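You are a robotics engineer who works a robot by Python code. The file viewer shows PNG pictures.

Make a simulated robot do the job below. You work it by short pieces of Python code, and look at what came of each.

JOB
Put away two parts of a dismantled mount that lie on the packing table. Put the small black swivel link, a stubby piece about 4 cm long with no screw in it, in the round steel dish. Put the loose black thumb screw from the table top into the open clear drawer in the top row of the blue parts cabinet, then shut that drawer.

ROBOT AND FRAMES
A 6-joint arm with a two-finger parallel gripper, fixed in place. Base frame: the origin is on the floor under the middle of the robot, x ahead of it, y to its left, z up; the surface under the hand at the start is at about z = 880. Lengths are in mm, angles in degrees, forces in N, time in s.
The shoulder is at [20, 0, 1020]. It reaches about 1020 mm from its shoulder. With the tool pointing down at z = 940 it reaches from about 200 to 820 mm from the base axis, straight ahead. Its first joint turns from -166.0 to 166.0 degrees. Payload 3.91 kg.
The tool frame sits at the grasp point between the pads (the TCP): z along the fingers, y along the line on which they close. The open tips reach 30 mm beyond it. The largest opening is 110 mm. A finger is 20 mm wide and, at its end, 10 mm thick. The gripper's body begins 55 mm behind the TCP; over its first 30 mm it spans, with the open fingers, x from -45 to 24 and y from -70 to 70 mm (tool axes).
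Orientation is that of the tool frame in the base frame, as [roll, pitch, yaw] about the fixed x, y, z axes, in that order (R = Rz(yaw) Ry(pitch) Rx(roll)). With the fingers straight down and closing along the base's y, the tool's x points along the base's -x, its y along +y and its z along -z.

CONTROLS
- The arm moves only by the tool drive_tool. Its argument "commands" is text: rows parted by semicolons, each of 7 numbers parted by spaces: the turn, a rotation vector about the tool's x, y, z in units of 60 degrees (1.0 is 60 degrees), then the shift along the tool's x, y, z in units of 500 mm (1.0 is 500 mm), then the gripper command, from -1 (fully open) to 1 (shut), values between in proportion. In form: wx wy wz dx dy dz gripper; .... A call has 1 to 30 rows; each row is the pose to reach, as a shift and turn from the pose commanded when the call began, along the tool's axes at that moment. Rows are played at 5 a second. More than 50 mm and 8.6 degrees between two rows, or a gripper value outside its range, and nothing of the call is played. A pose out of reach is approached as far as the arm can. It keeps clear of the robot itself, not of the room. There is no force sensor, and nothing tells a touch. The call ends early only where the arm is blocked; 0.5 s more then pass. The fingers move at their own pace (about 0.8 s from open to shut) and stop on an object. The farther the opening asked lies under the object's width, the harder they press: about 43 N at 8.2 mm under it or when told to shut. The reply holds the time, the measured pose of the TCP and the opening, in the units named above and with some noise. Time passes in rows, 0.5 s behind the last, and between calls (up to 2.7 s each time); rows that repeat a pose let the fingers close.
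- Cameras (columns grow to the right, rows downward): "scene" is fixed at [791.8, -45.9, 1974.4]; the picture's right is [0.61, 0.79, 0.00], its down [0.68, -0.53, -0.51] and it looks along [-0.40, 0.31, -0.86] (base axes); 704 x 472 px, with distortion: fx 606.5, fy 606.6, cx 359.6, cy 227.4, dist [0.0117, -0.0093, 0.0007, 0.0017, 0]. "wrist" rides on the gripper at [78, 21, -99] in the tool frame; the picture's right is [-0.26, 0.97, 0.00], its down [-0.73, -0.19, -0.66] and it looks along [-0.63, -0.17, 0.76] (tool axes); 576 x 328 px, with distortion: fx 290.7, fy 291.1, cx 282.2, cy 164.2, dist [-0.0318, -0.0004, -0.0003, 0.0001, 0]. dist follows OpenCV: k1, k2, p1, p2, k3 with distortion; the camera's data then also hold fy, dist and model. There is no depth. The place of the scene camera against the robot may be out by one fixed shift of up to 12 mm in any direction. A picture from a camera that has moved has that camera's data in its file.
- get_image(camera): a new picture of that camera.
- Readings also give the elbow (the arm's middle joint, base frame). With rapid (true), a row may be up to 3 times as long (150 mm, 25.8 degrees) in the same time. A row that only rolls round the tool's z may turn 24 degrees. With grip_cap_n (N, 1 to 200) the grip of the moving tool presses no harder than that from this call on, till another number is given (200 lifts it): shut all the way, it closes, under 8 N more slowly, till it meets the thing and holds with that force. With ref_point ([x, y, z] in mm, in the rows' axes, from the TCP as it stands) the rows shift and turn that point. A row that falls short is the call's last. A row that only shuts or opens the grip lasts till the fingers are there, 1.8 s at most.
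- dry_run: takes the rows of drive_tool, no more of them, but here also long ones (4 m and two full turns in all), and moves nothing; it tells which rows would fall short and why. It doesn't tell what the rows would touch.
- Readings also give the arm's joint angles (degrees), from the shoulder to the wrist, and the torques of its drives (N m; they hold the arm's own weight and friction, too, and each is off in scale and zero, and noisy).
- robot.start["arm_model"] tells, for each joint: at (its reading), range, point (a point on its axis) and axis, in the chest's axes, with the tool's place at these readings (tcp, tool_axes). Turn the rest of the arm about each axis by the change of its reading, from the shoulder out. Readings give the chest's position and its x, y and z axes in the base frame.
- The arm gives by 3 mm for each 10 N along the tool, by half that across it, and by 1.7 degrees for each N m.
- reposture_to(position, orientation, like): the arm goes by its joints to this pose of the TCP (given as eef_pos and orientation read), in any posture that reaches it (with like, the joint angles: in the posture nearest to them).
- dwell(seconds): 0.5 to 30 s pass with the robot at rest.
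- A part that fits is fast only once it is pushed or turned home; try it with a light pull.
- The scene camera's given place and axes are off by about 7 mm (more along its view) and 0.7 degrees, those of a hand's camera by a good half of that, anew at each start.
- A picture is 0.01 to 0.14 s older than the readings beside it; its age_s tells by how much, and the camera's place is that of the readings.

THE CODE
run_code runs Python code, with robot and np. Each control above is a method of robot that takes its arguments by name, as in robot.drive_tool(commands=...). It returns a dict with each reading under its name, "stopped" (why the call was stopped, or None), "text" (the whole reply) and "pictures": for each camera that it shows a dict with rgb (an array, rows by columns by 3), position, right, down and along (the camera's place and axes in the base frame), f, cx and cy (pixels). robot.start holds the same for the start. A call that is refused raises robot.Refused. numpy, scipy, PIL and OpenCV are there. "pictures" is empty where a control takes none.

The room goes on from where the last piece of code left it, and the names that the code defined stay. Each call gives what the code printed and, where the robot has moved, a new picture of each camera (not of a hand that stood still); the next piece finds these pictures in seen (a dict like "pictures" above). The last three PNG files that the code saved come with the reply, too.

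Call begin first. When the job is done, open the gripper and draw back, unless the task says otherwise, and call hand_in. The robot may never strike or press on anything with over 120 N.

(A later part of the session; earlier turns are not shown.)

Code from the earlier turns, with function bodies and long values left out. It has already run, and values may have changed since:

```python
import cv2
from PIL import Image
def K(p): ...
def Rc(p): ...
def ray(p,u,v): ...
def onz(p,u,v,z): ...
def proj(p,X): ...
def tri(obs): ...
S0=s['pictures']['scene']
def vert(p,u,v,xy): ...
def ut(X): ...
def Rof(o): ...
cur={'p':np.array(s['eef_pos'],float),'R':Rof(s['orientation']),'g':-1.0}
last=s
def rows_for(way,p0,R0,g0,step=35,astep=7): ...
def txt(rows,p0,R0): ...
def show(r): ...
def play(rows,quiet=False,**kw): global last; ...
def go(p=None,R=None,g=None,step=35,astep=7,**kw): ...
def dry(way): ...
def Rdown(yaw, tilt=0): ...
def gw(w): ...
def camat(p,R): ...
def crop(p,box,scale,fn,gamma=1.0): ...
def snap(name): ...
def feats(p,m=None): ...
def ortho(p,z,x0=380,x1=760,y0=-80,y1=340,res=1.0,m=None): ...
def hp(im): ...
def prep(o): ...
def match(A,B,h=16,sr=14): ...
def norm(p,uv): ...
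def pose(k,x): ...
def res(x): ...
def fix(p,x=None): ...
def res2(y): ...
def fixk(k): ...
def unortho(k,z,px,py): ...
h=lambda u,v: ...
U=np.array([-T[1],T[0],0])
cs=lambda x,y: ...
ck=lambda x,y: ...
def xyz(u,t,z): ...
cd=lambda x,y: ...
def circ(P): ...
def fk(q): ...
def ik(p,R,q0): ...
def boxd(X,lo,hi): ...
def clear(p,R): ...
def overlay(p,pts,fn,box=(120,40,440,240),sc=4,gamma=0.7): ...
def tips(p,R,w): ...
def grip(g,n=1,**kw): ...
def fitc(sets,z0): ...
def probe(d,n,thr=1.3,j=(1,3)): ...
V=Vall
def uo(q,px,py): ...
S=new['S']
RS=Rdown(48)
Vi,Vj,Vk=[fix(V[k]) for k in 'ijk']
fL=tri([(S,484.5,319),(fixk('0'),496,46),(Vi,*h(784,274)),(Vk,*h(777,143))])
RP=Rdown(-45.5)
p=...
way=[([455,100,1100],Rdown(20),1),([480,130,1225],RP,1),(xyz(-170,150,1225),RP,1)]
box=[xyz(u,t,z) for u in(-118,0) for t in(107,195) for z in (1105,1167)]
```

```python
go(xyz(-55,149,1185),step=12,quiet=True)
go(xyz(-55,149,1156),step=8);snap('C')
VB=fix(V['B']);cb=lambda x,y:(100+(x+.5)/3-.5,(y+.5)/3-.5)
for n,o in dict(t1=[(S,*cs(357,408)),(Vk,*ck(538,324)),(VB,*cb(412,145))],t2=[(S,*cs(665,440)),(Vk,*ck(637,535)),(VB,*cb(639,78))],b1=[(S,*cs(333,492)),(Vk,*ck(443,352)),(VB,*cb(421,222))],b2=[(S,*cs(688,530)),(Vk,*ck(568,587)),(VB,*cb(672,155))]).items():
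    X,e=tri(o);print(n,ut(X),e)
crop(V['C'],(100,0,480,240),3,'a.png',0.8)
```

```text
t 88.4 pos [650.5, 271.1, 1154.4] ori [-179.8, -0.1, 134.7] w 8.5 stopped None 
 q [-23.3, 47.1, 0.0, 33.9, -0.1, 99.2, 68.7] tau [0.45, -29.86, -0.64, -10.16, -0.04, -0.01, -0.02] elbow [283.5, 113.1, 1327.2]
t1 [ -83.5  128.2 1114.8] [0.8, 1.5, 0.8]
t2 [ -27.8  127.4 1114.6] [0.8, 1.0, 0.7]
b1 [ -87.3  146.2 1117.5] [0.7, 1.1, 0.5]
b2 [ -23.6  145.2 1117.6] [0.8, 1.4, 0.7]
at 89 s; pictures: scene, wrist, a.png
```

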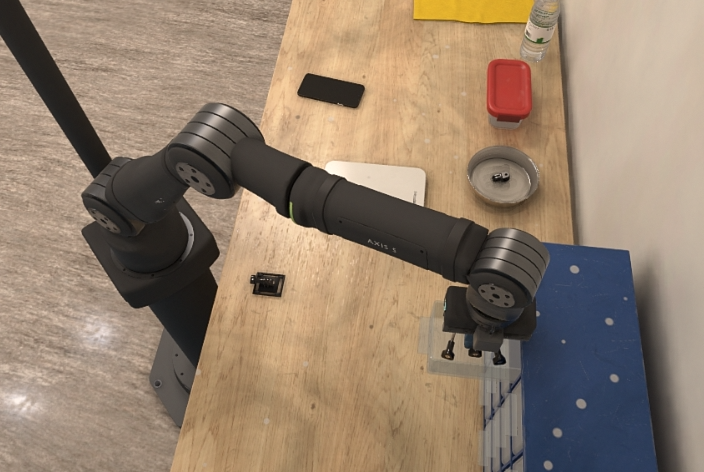

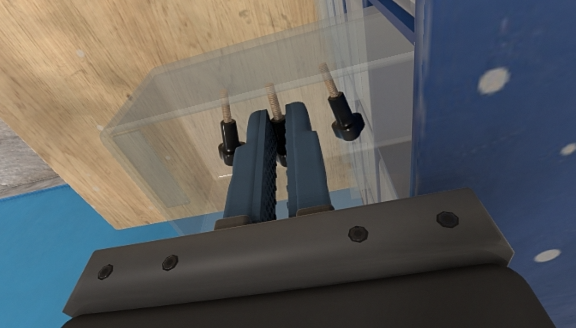

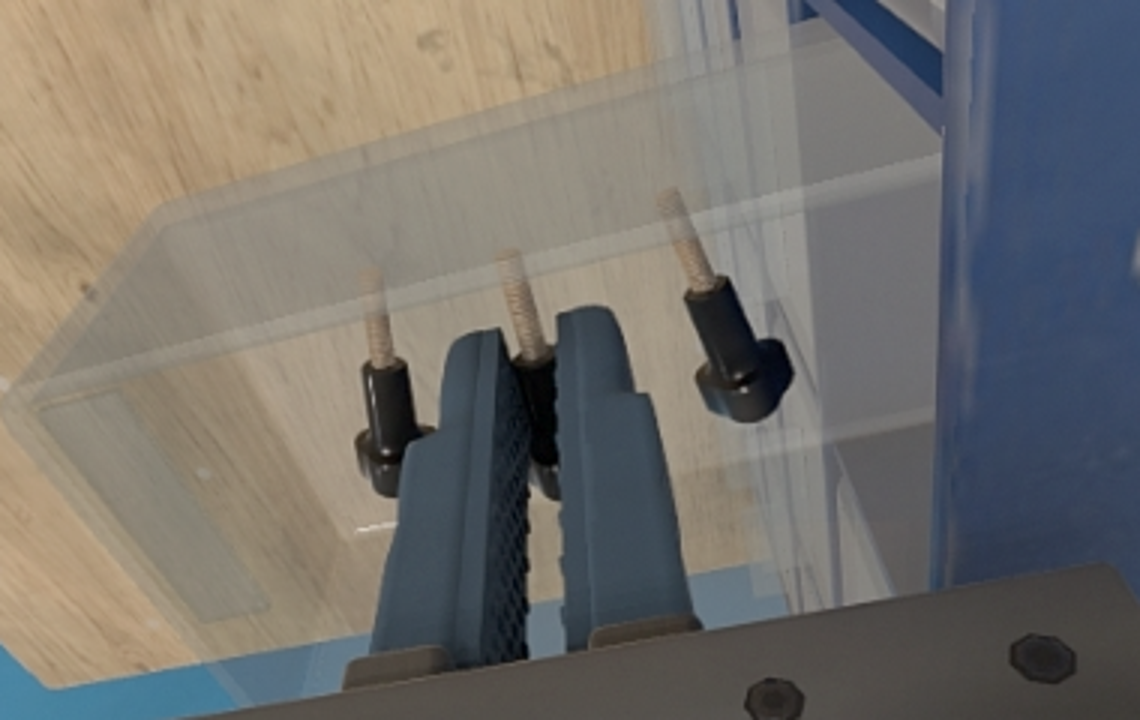

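```python
go(xyz(-55,149,1150),step=4)
print(probe([0,0,-1.2],5,thr=1.4))
snap('D');crop(V['D'],(170,30,400,200),5,'a.png',0.8)
```

```text
t 89.8 pos [651.3, 271.1, 1150.9] ori [-179.8, -0.1, 134.7] w 8.5 stopped None 
 q [-23.3, 47.0, 0.0, 34.9, -0.1, 98.2, 68.6] tau [0.01, -29.99, -0.49, -10.11, -0.02, -0.09, -0.01] elbow [282.2, 113.5, 1328.3]
[ 650.6  271.7 1148.8] [649.8, 270.8, 1148.8] [-179.8, -0.1, 134.7] [-0.47, -29.89, -0.66, -10.26, -0.01, -0.04, 0.01]
[ 650.6  271.7 1147.6] [651.3, 271.3, 1146.2] [-179.8, -0.1, 134.7] [-0.35, -29.66, -0.47, -10.03, 0.03, -0.06, 0.0]
[ 650.6  271.7 1146.4] [650.6, 271.7, 1145.1] [-179.8, -0.1, 134.7] [-0.07, -30.01, -0.33, -10.34, 0.02, 0.0, 0.01]
[ 650.6  271.7 1145.2] [650.6, 270.9, 1145.5] [-179.8, -0.1, 134.7] [-0.41, -29.67, -0.65, -10.3, 0.01, -0.06, 0.06]
[ 650.6  271.7 1144. ] [651.0, 271.2, 1142.6] [-179.8, -0.1, 134.7] [-0.43, -29.42, -0.57, -10.13, -0.01, -0.01, 0.0]
False
at 92 s; pictures: scene, wrist, a.png
```

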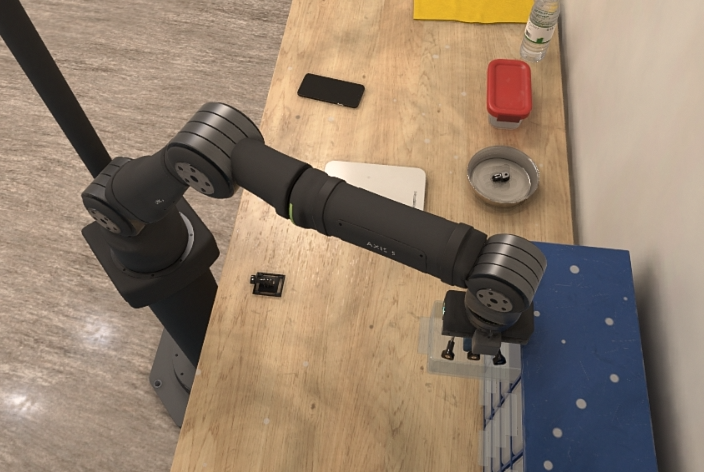

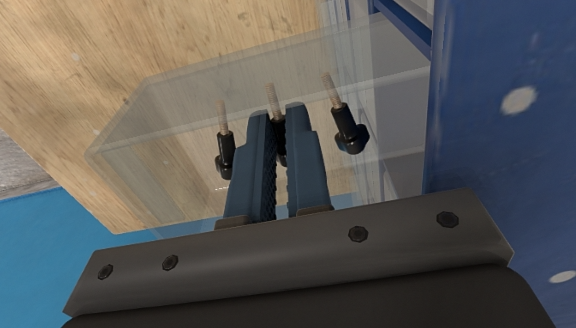

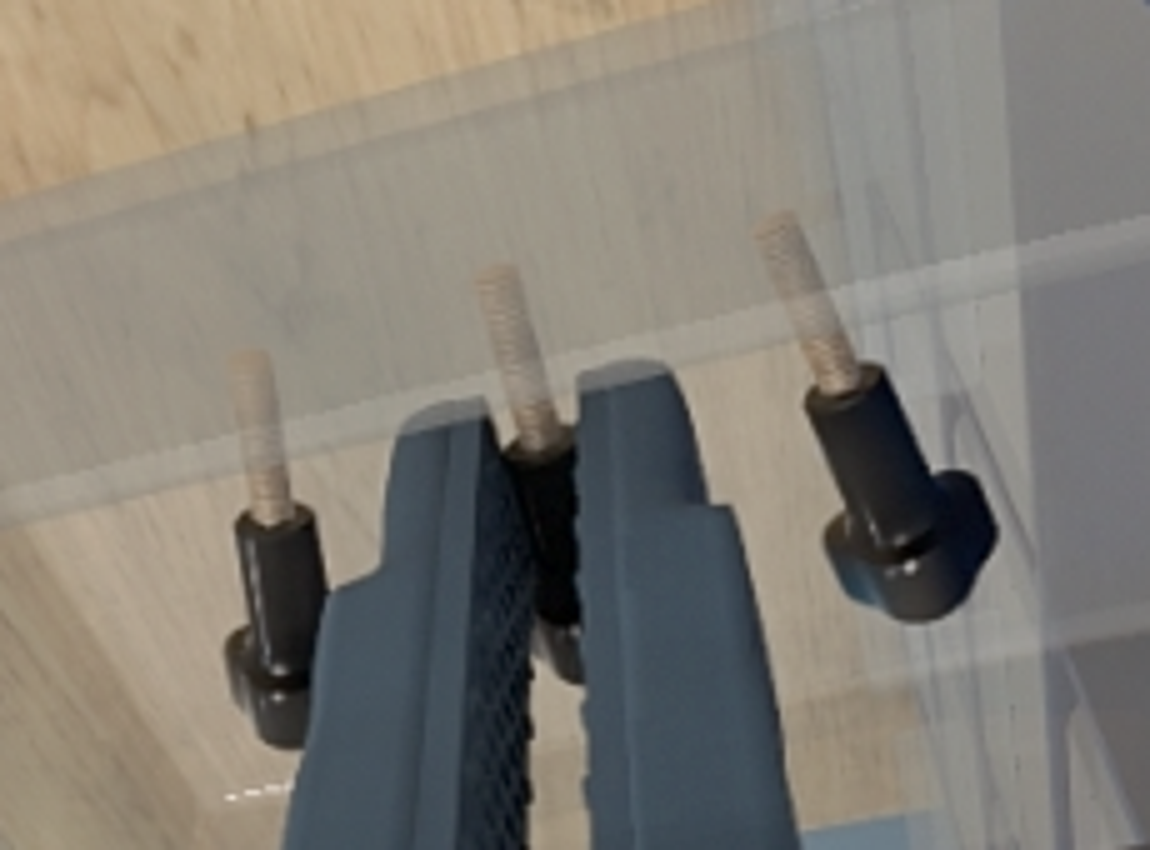

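```python
for i in range(3):
    r=go(cur['p']+[0,0,-1.0],quiet=True);tau=r['joint torques'];print(cur['p'],r['eef_pos'],tau)
    if (tau[1]+29.75)+(tau[3]+10.2)>1.2:
        go(cur['p']+[0,0,1.2],quiet=True);break
grip(gw(19),5);snap('E')
go(cur['p']+[0,0,25],step=7,quiet=True)
go(xyz(-55,149,1218),step=14);snap('F')
crop(V['E'],(170,30,400,200),4,'a.png',0.8);crop(V['F'],(100,0,480,240),3,'b.png',0.8)
```

```text
[ 650.6  271.7 1143. ] [651.2, 270.9, 1141.9] [-0.02, -29.4, -0.75, -10.24, -0.01, -0.04, 0.02]
[ 650.6  271.7 1142. ] [651.1, 271.1, 1141.8] [-0.48, -29.38, -0.55, -10.69, -0.04, 0.14, 0.01]
[ 650.6  271.7 1141. ] [651.1, 271.1, 1141.7] [-0.18, -27.97, -0.37, -9.05, -0.07, 0.01, 0.04]
t 95.8 pos [650.8, 271.3, 1142.6] ori [-179.8, 0.0, 134.7] w 19.5 stopped None 
 q [-23.3, 46.9, 0.0, 36.1, -0.1, 97.1, 68.6] tau [-0.13, -29.33, -0.62, -10.42, 0.04, 0.07, 0.02] elbow [284.9, 113.2, 1327.7]
t 98.7 pos [651.8, 271.2, 1216.9] ori [-179.8, 0.0, 134.7] w 19.5 stopped None 
 q [-23.3, 49.8, 0.0, 20.3, -0.1, 110.1, 68.6] tau [-0.17, -30.62, -0.44, -9.92, -0.04, -0.04, 0.0] elbow [295.4, 120.0, 1313.0]
at 99 s; pictures: scene, wrist, a.png, b.png
```

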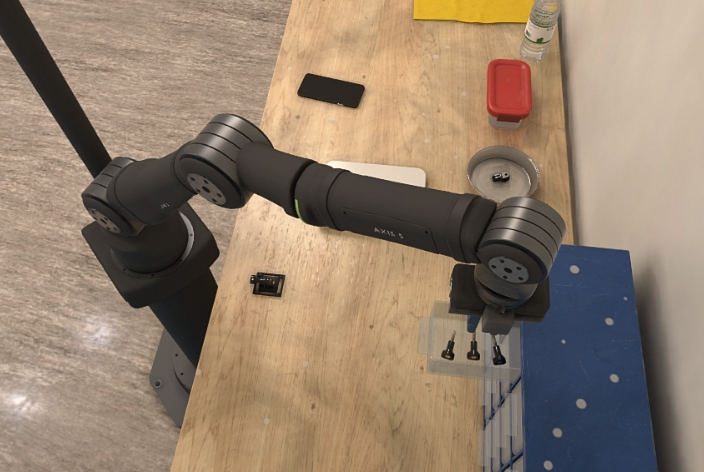

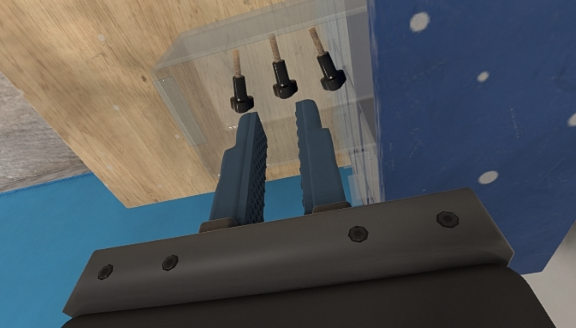

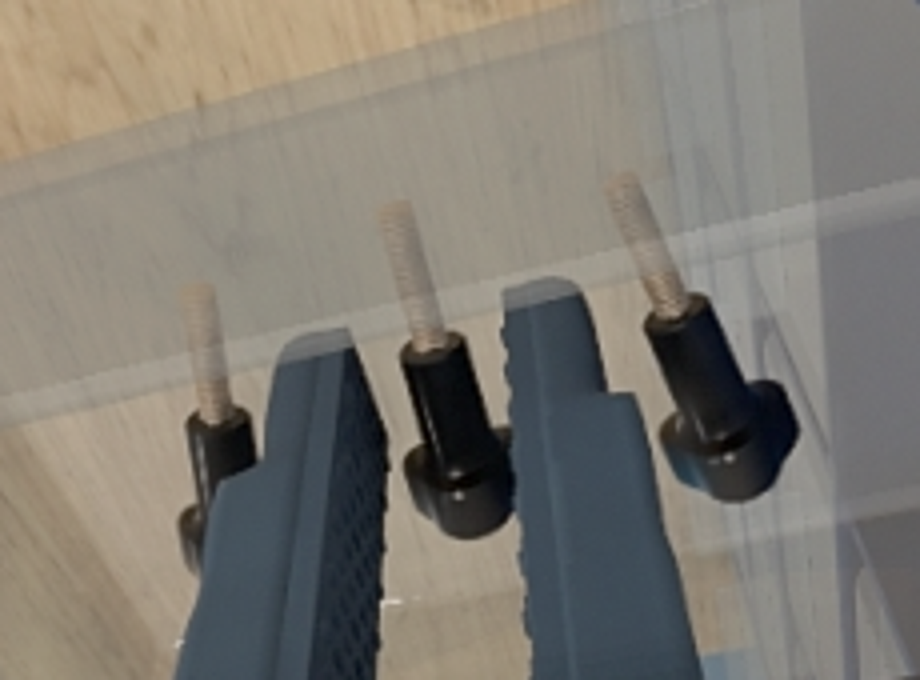

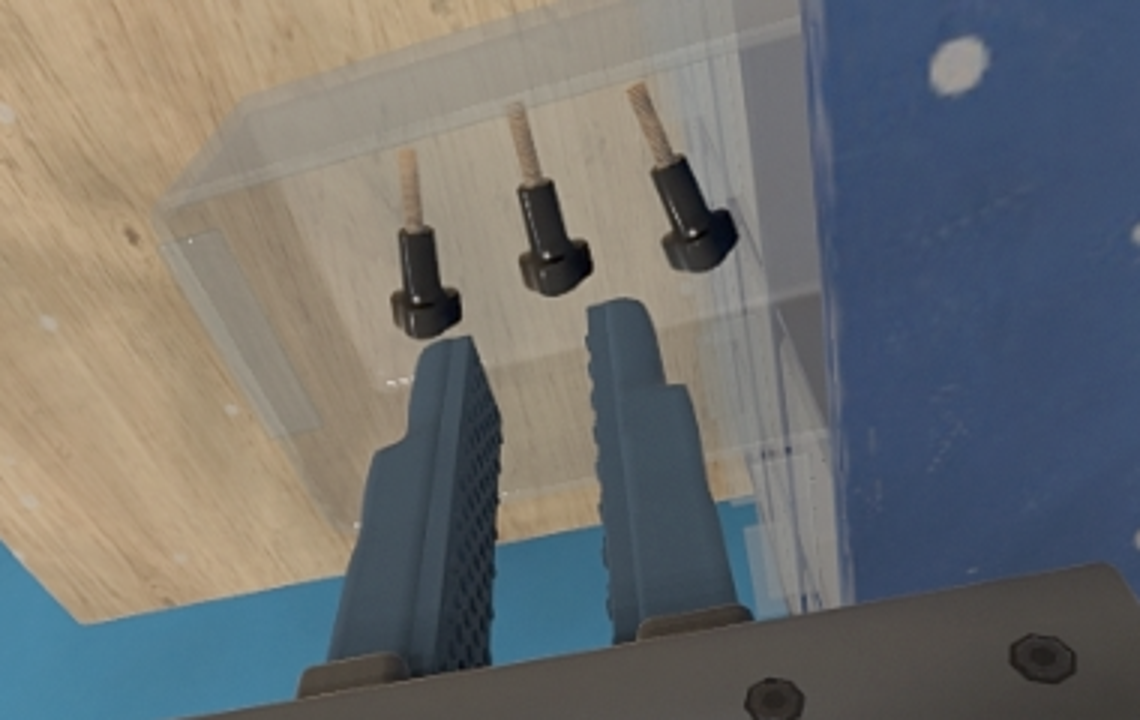

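```python
RC=Rdown(44.5)
way=[(xyz(-200,152,1222),RP,gw(19)),(xyz(-210,152,1222),RC,gw(19)),(xyz(-200,152,1152),RC,gw(19)),(xyz(-165,152,1152),RC,gw(19))]
dry(way+[(xyz(-90,152,1152),RC,gw(19)),(xyz(-15,152,1152),RC,gw(19))])
play(rows_for(way[:2],cur['p'],cur['R'],cur['g'],step=25,astep=7),quiet=True);snap('G')
play(rows_for(way[2:],cur['p'],cur['R'],cur['g'],step=14,astep=7));snap('H')
hb=[xyz(u,t,1142) for u in(-135.5,-118) for t in(124,179)]
overlay(V['H'],hb,'a.png',box=(100,0,480,240),sc=3,gamma=0.8)
crop(V['G'],(100,0,480,240),3,'b.png',0.8)
```

```text
every row is in reach
t 106.0 pos [573.1, 191.1, 1152.8] ori [180.0, -0.3, -135.7] w 19.5 stopped None 
 q [-19.1, 30.5, 0.0, 61.0, -0.1, 88.8, -25.3] tau [-0.07, -22.09, -0.36, -10.06, 0.08, -0.02, -0.02] elbow [197.4, 63.6, 1395.5]
at 106 s; pictures: scene, wrist, a.png, b.png
```

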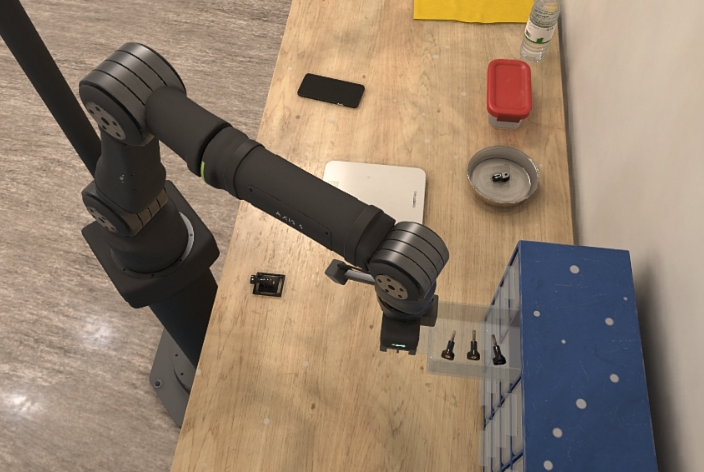

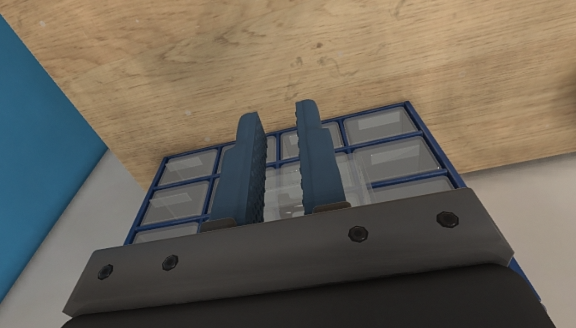

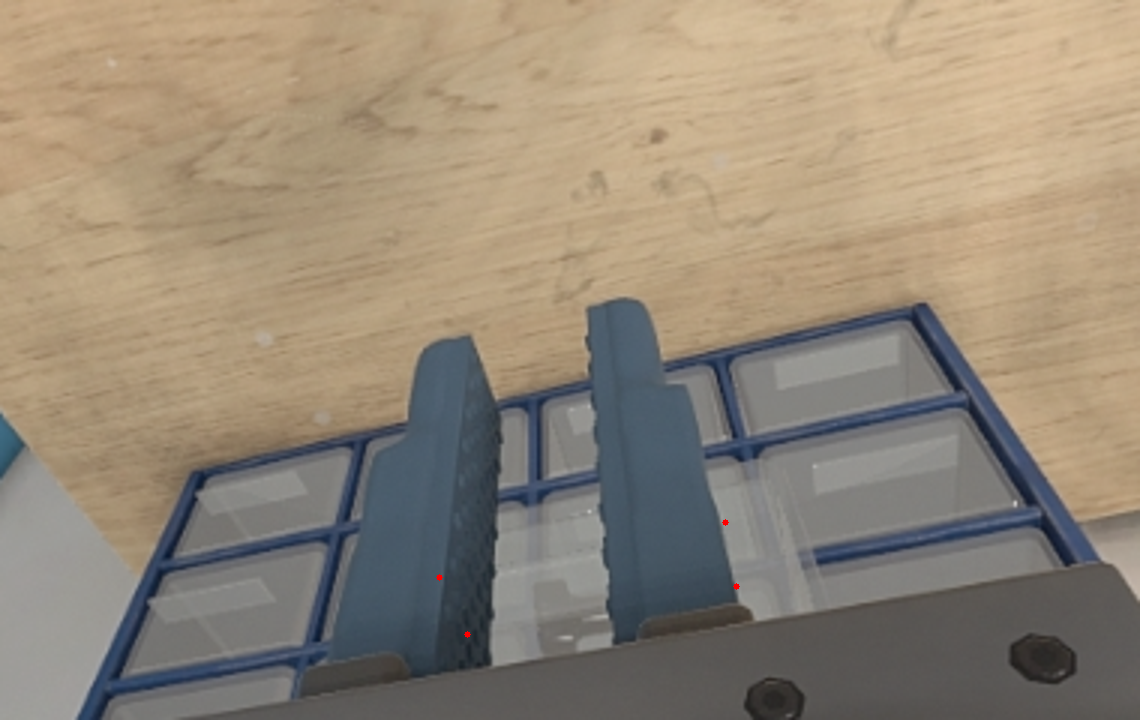

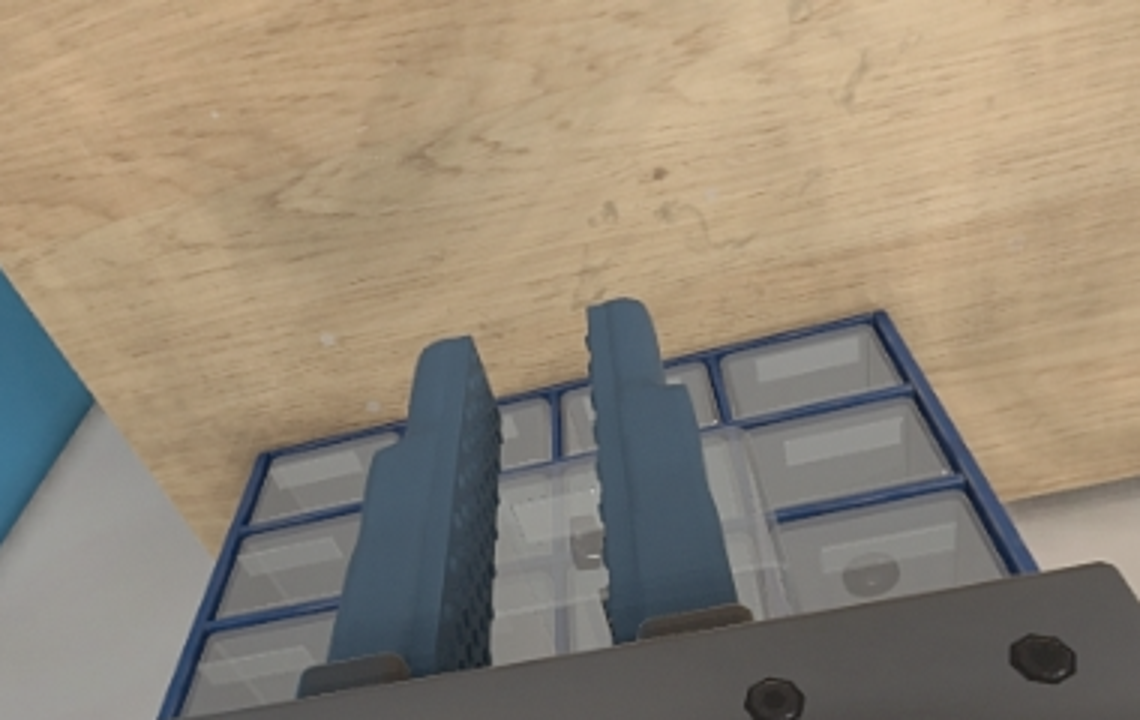

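```python
def lever():
    _,_,pts,ax=fk(last['joint angles']);c=np.array(last['eef_pos'])+[0,0,-10]
    return np.array([ax[i]@np.cross(c-pts[i],U) for i in range(7)])/1000
print('Nm per N',lever().round(3).tolist())
def push(us,lim):
    for u in us:
        r=go(xyz(u,152,1152),step=4,quiet=True);tau=np.array(r['joint torques'])
        print(u,ut(r['eef_pos']),r['orientation'],tau.tolist())
        if r['stopped'] or abs(tau[5])>lim: print('stop');return
push([-155,-148,-142,-135,-125,-110,-95,-80],1.3)
snap('I');crop(V['I'],(100,0,480,240),3,'a.png',0.8)
```

```text
Nm per N [-0.252, 0.111, 0.0, -0.23, 0.092, -0.193, 0.0]
-155 [-156.1  153.1 1151.6] [180.0, -0.2, -135.7] [-0.12, -23.41, -0.59, -10.31, -0.02, 0.01, 0.0]
-148 [-147.7  151.6 1152. ] [180.0, -0.2, -135.7] [-0.19, -24.11, -0.41, -10.09, -0.01, 0.05, 0.01]
-142 [-141.9  151.7 1152.4] [180.0, -0.2, -135.7] [0.21, -23.91, -0.67, -10.27, -0.05, 0.05, 0.04]
-135 [-134.   151.3 1151.7] [180.0, -0.2, -135.7] [0.19, -25.07, -0.42, -9.97, -0.02, -0.01, -0.01]
-125 [-125.2  151.6 1152.1] [180.0, -0.2, -135.7] [-0.45, -25.68, -0.32, -10.14, 0.0, -0.01, 0.02]
-110 [-109.8  152.  1151.5] [180.0, -0.2, -135.7] [0.44, -26.75, -0.64, -10.07, -0.01, 0.01, -0.03]
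-95 [ -94.8  150.6 1152.8] [180.0, -0.2, -135.7] [-0.29, -26.65, -0.31, -10.47, -0.02, -0.05, 0.0]
-80 [ -81.   151.9 1151.4] [180.0, -0.2, -135.7] [-0.48, -27.34, -0.78, -10.48, 0.03, 0.1, 0.07]
at 115 s; pictures: scene, wrist, a.png
```

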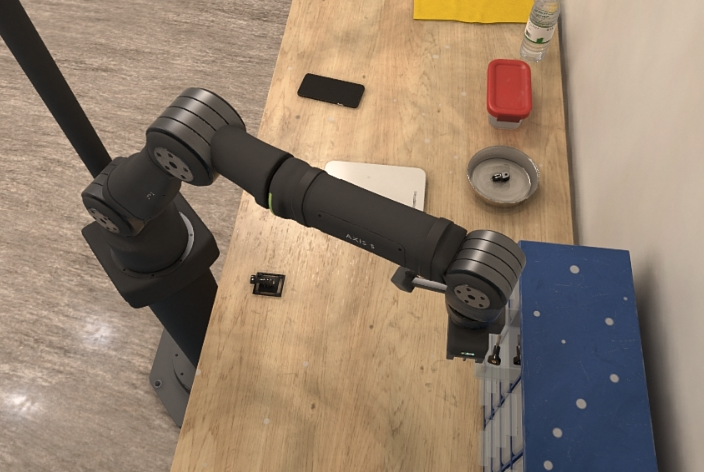

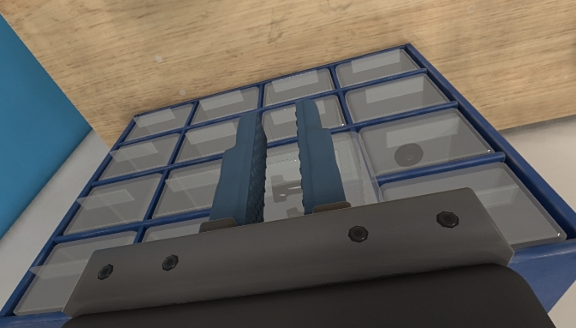

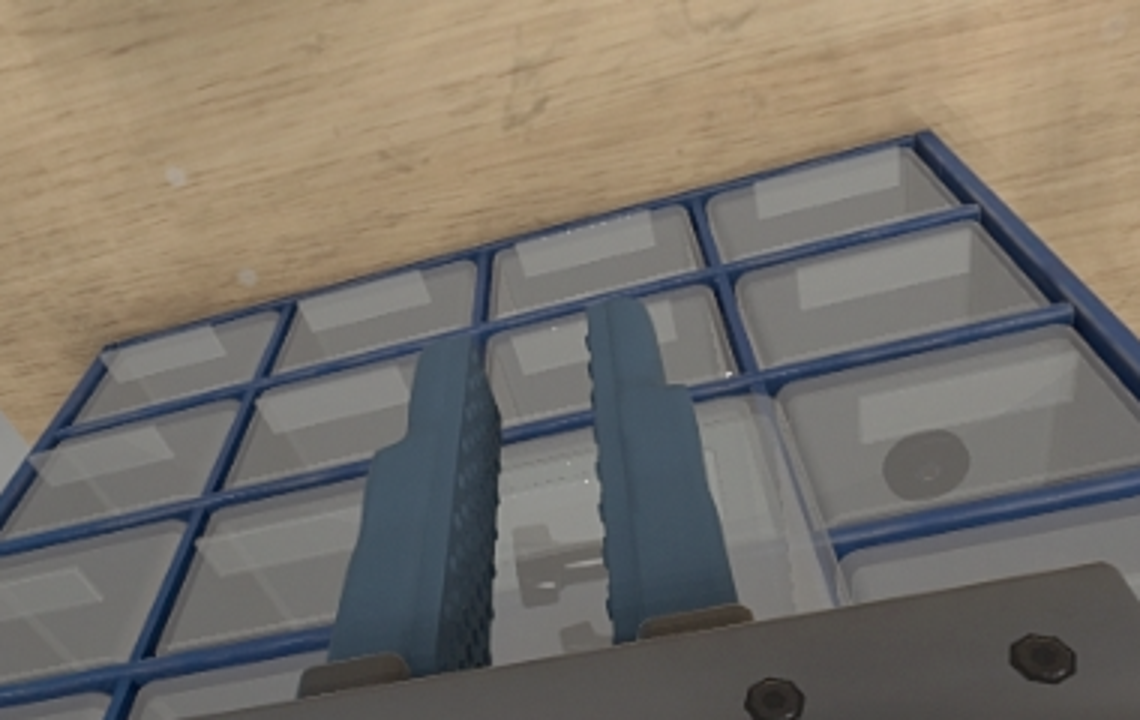

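```python
push([-62,-48,-40,-36,-33,-31.5,-30,-28.5,-27,-25.5,-24,-22.5,-21,-19.5],0.45)
snap('J');crop(V['J'],(100,0,480,240),3,'a.png',0.8)
```

```text
-62 [ -62.5  151.7 1152.4] [180.0, -0.2, -135.7] [-0.47, -28.82, -0.51, -10.36, 0.01, 0.1, 0.02]
-48 [ -48.7  151.8 1151.6] [180.0, -0.3, -135.7] [-0.46, -29.49, -0.61, -10.58, 0.04, -0.03, 0.06]
-40 [ -40.   153.2 1152.5] [180.0, -0.2, -135.7] [-0.7, -30.32, -0.66, -10.28, 0.01, 0.14, 0.03]
-36 [ -36.4  151.9 1151.1] [180.0, -0.2, -135.7] [-0.5, -30.79, -0.42, -10.57, -0.03, 0.12, 0.06]
-33 [ -32.6  153.  1150.8] [180.0, -0.2, -135.7] [-0.44, -30.91, -0.55, -9.83, -0.04, -0.06, 0.02]
-31.5 [ -31.5  151.6 1151.3] [180.0, -0.2, -135.7] [-0.47, -31.1, -0.72, -10.63, -0.05, 0.15, 0.03]
-30 [ -30.7  152.5 1152.5] [180.0, -0.2, -135.7] [-0.46, -30.88, -0.42, -10.41, -0.06, 0.12, 0.04]
-28.5 [ -28.6  152.9 1152.1] [180.0, -0.2, -135.7] [-0.5, -31.54, -0.4, -10.12, 0.03, 0.11, 0.03]
-27 [ -28.2  151.5 1150.7] [180.0, -0.2, -135.7] [-0.4, -31.26, -0.32, -10.36, -0.08, 0.14, 0.07]
-25.5 [ -27.6  151.5 1151. ] [180.0, -0.3, -135.7] [-1.88, -30.36, -0.5, -11.08, 0.35, -1.39, 0.1]
stop
at 123 s; pictures: scene, wrist, a.png
```

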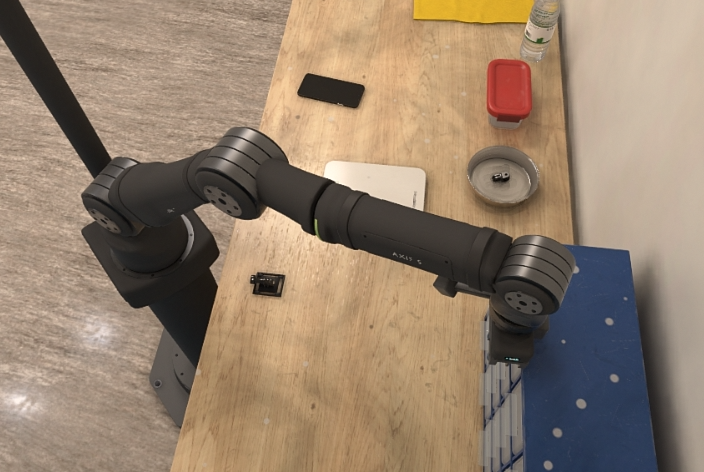

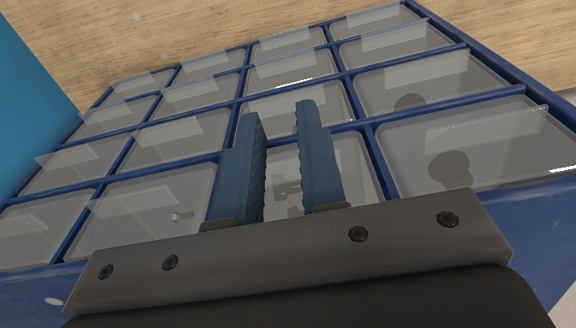

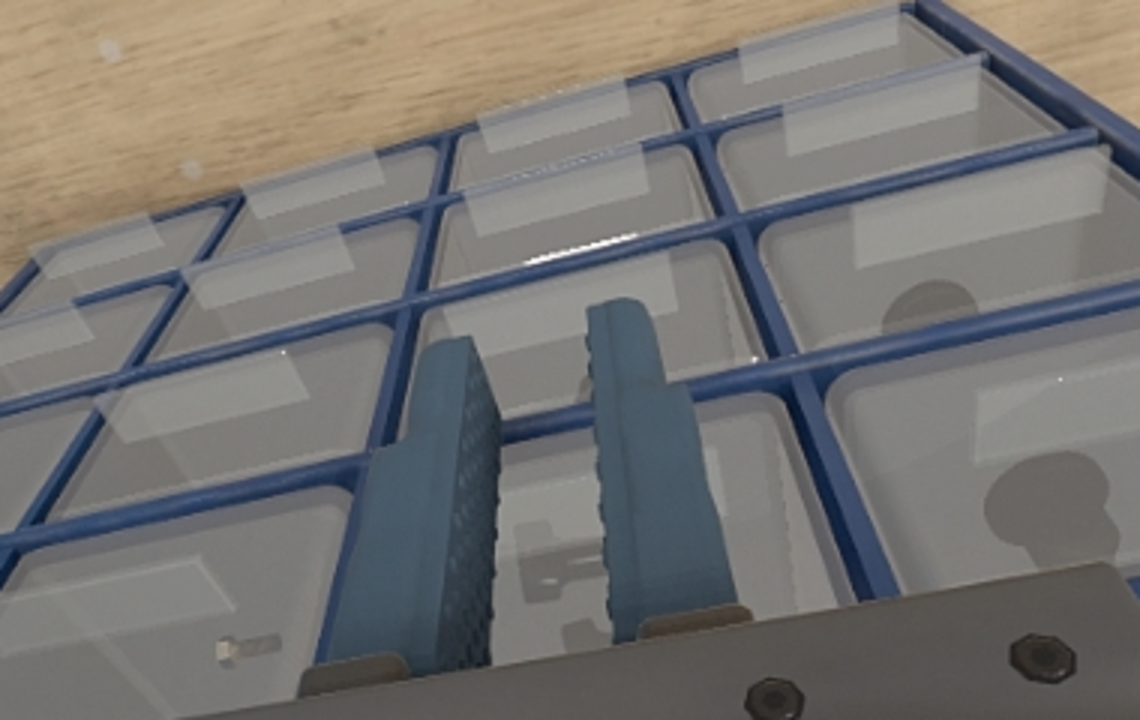

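```python
go(xyz(-45,152,1152),step=6,quiet=True)
go(xyz(-90,152,1160),step=15,quiet=True)
go(xyz(-90,152,1215),g=-1,step=15,grip_cap_n=200,quiet=True);grip(-1,3,quiet=True)
go(xyz(-55,152,1222),step=15);snap('K')
go(xyz(-200,150,1230),step=25,quiet=True)
go([400,40,1300],Rdown(20),step=30)
robot.dwell(seconds=2)
SF=robot.get_image(camera='scene')['pictures']['scene']
crop(V['K'],(60,0,520,260),3,'a.png',0.8)
a=Image.fromarray(S0['rgb']).crop((460,130,580,472)).resize((360,1026),Image.BICUBIC);b=Image.fromarray(SF['rgb']).crop((460,130,580,472)).resize((360,1026),Image.BICUBIC)
Image.fromarray(np.hstack([np.array(a),np.array(b)])).save('b.png')
d=np.abs(cv2.GaussianBlur(SF['rgb'],(0,0),1).astype(int)-cv2.GaussianBlur(S0['rgb'],(0,0),1)).max(2)
Image.fromarray(np.clip(d*4,0,255).astype(np.uint8)).save('c.png')
```

```text
t 128.1 pos [653.3, 269.3, 1220.4] ori [-179.9, -0.1, -135.6] w 109.9 stopped None 
 q [-23.1, 50.0, 0.0, 19.3, -0.1, 110.7, -21.3] tau [-0.18, -30.46, -0.41, -9.8, 0.03, 0.0, 0.03] elbow [296.4, 118.6, 1314.8]
t 132.0 pos [399.5, 38.9, 1300.5] ori [179.9, -0.1, -160.0] w 109.9 stopped None 
 q [-5.8, 2.4, 0.0, 74.0, 0.1, 103.7, -14.3] tau [-0.27, -9.44, -0.62, -10.28, -0.08, 0.08, -0.02] elbow [5.3, -0.2, 1443.8]
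at 134 s; pictures: scene, wrist, a.png, b.png, c.png
```

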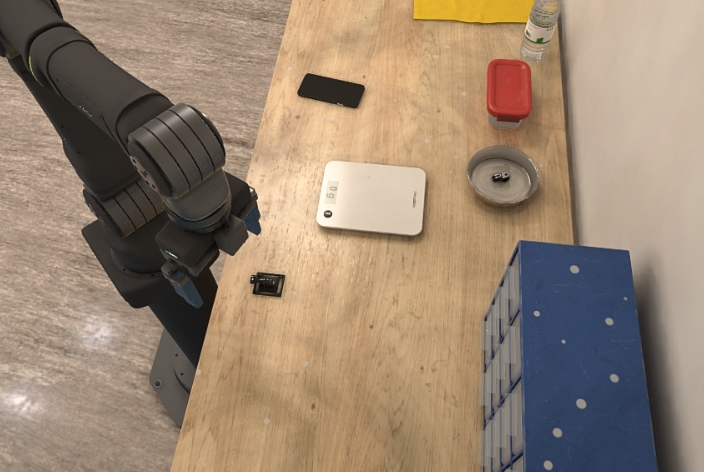

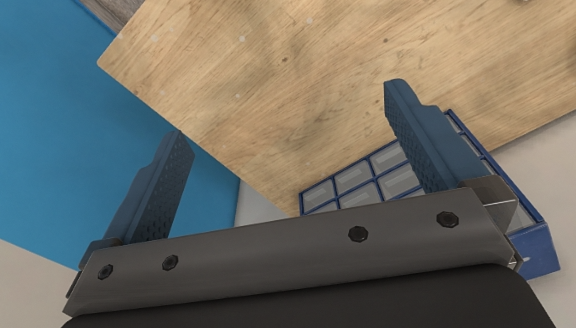

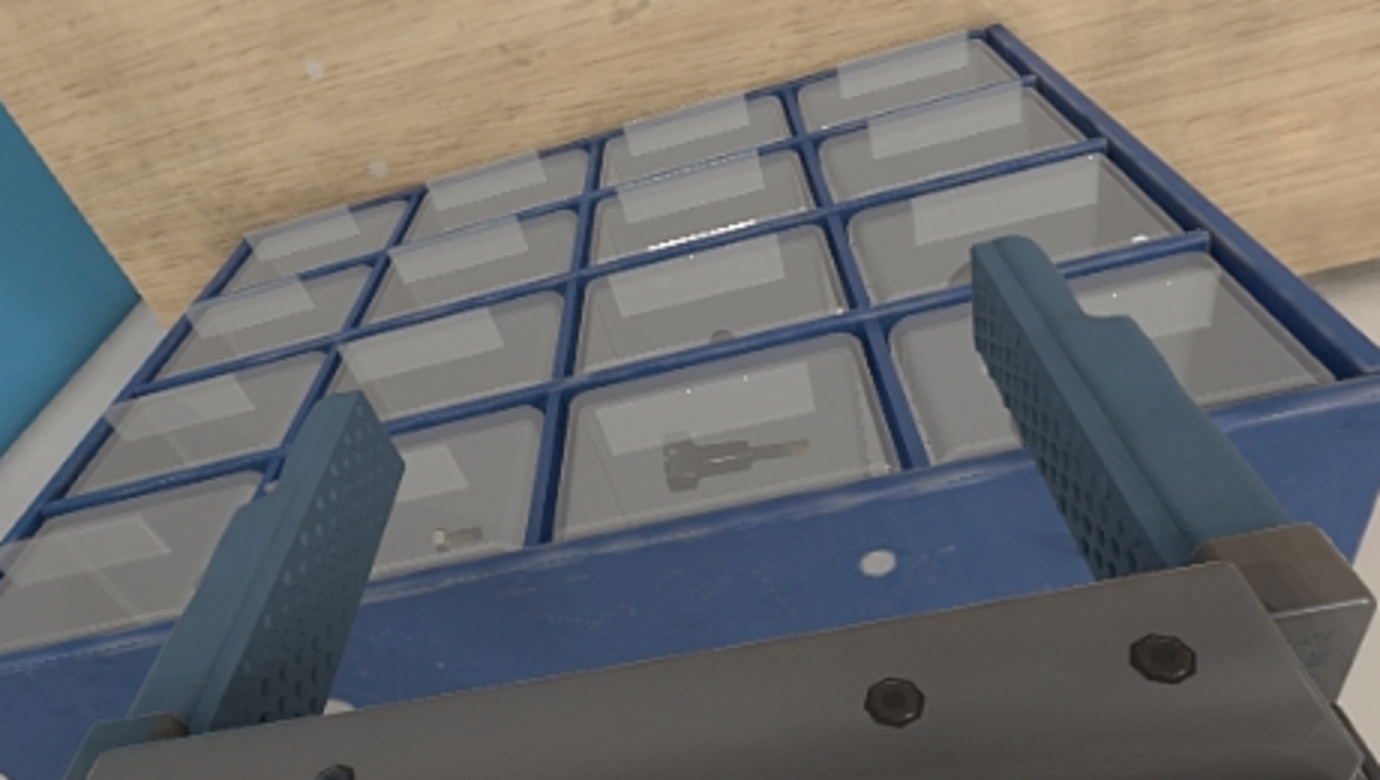

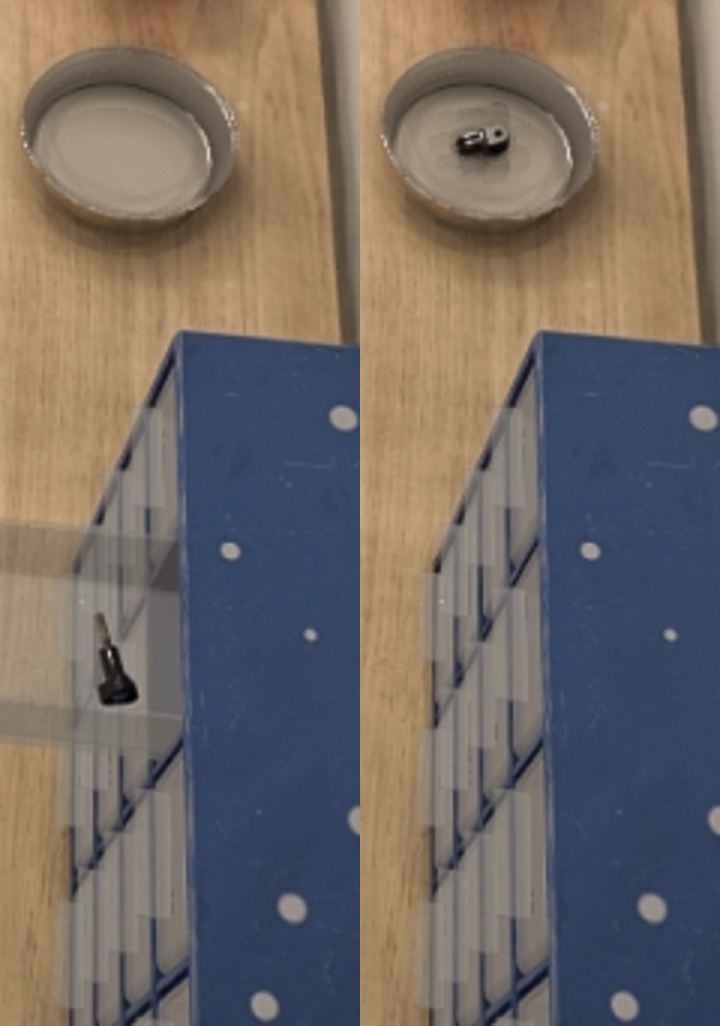

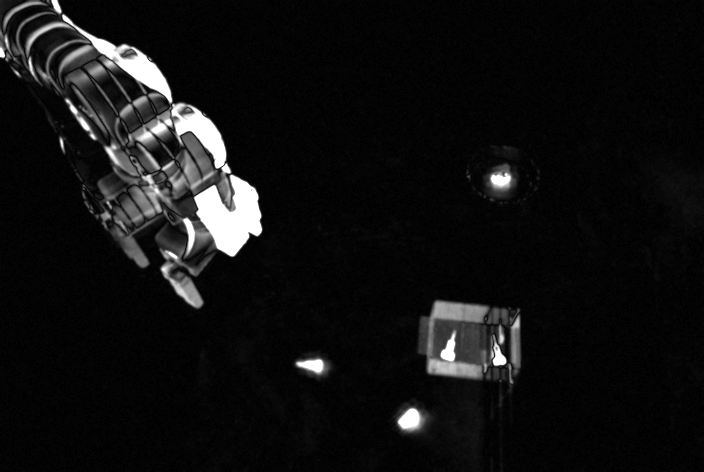

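Request:
hand_in()

```text
Handed in.
```

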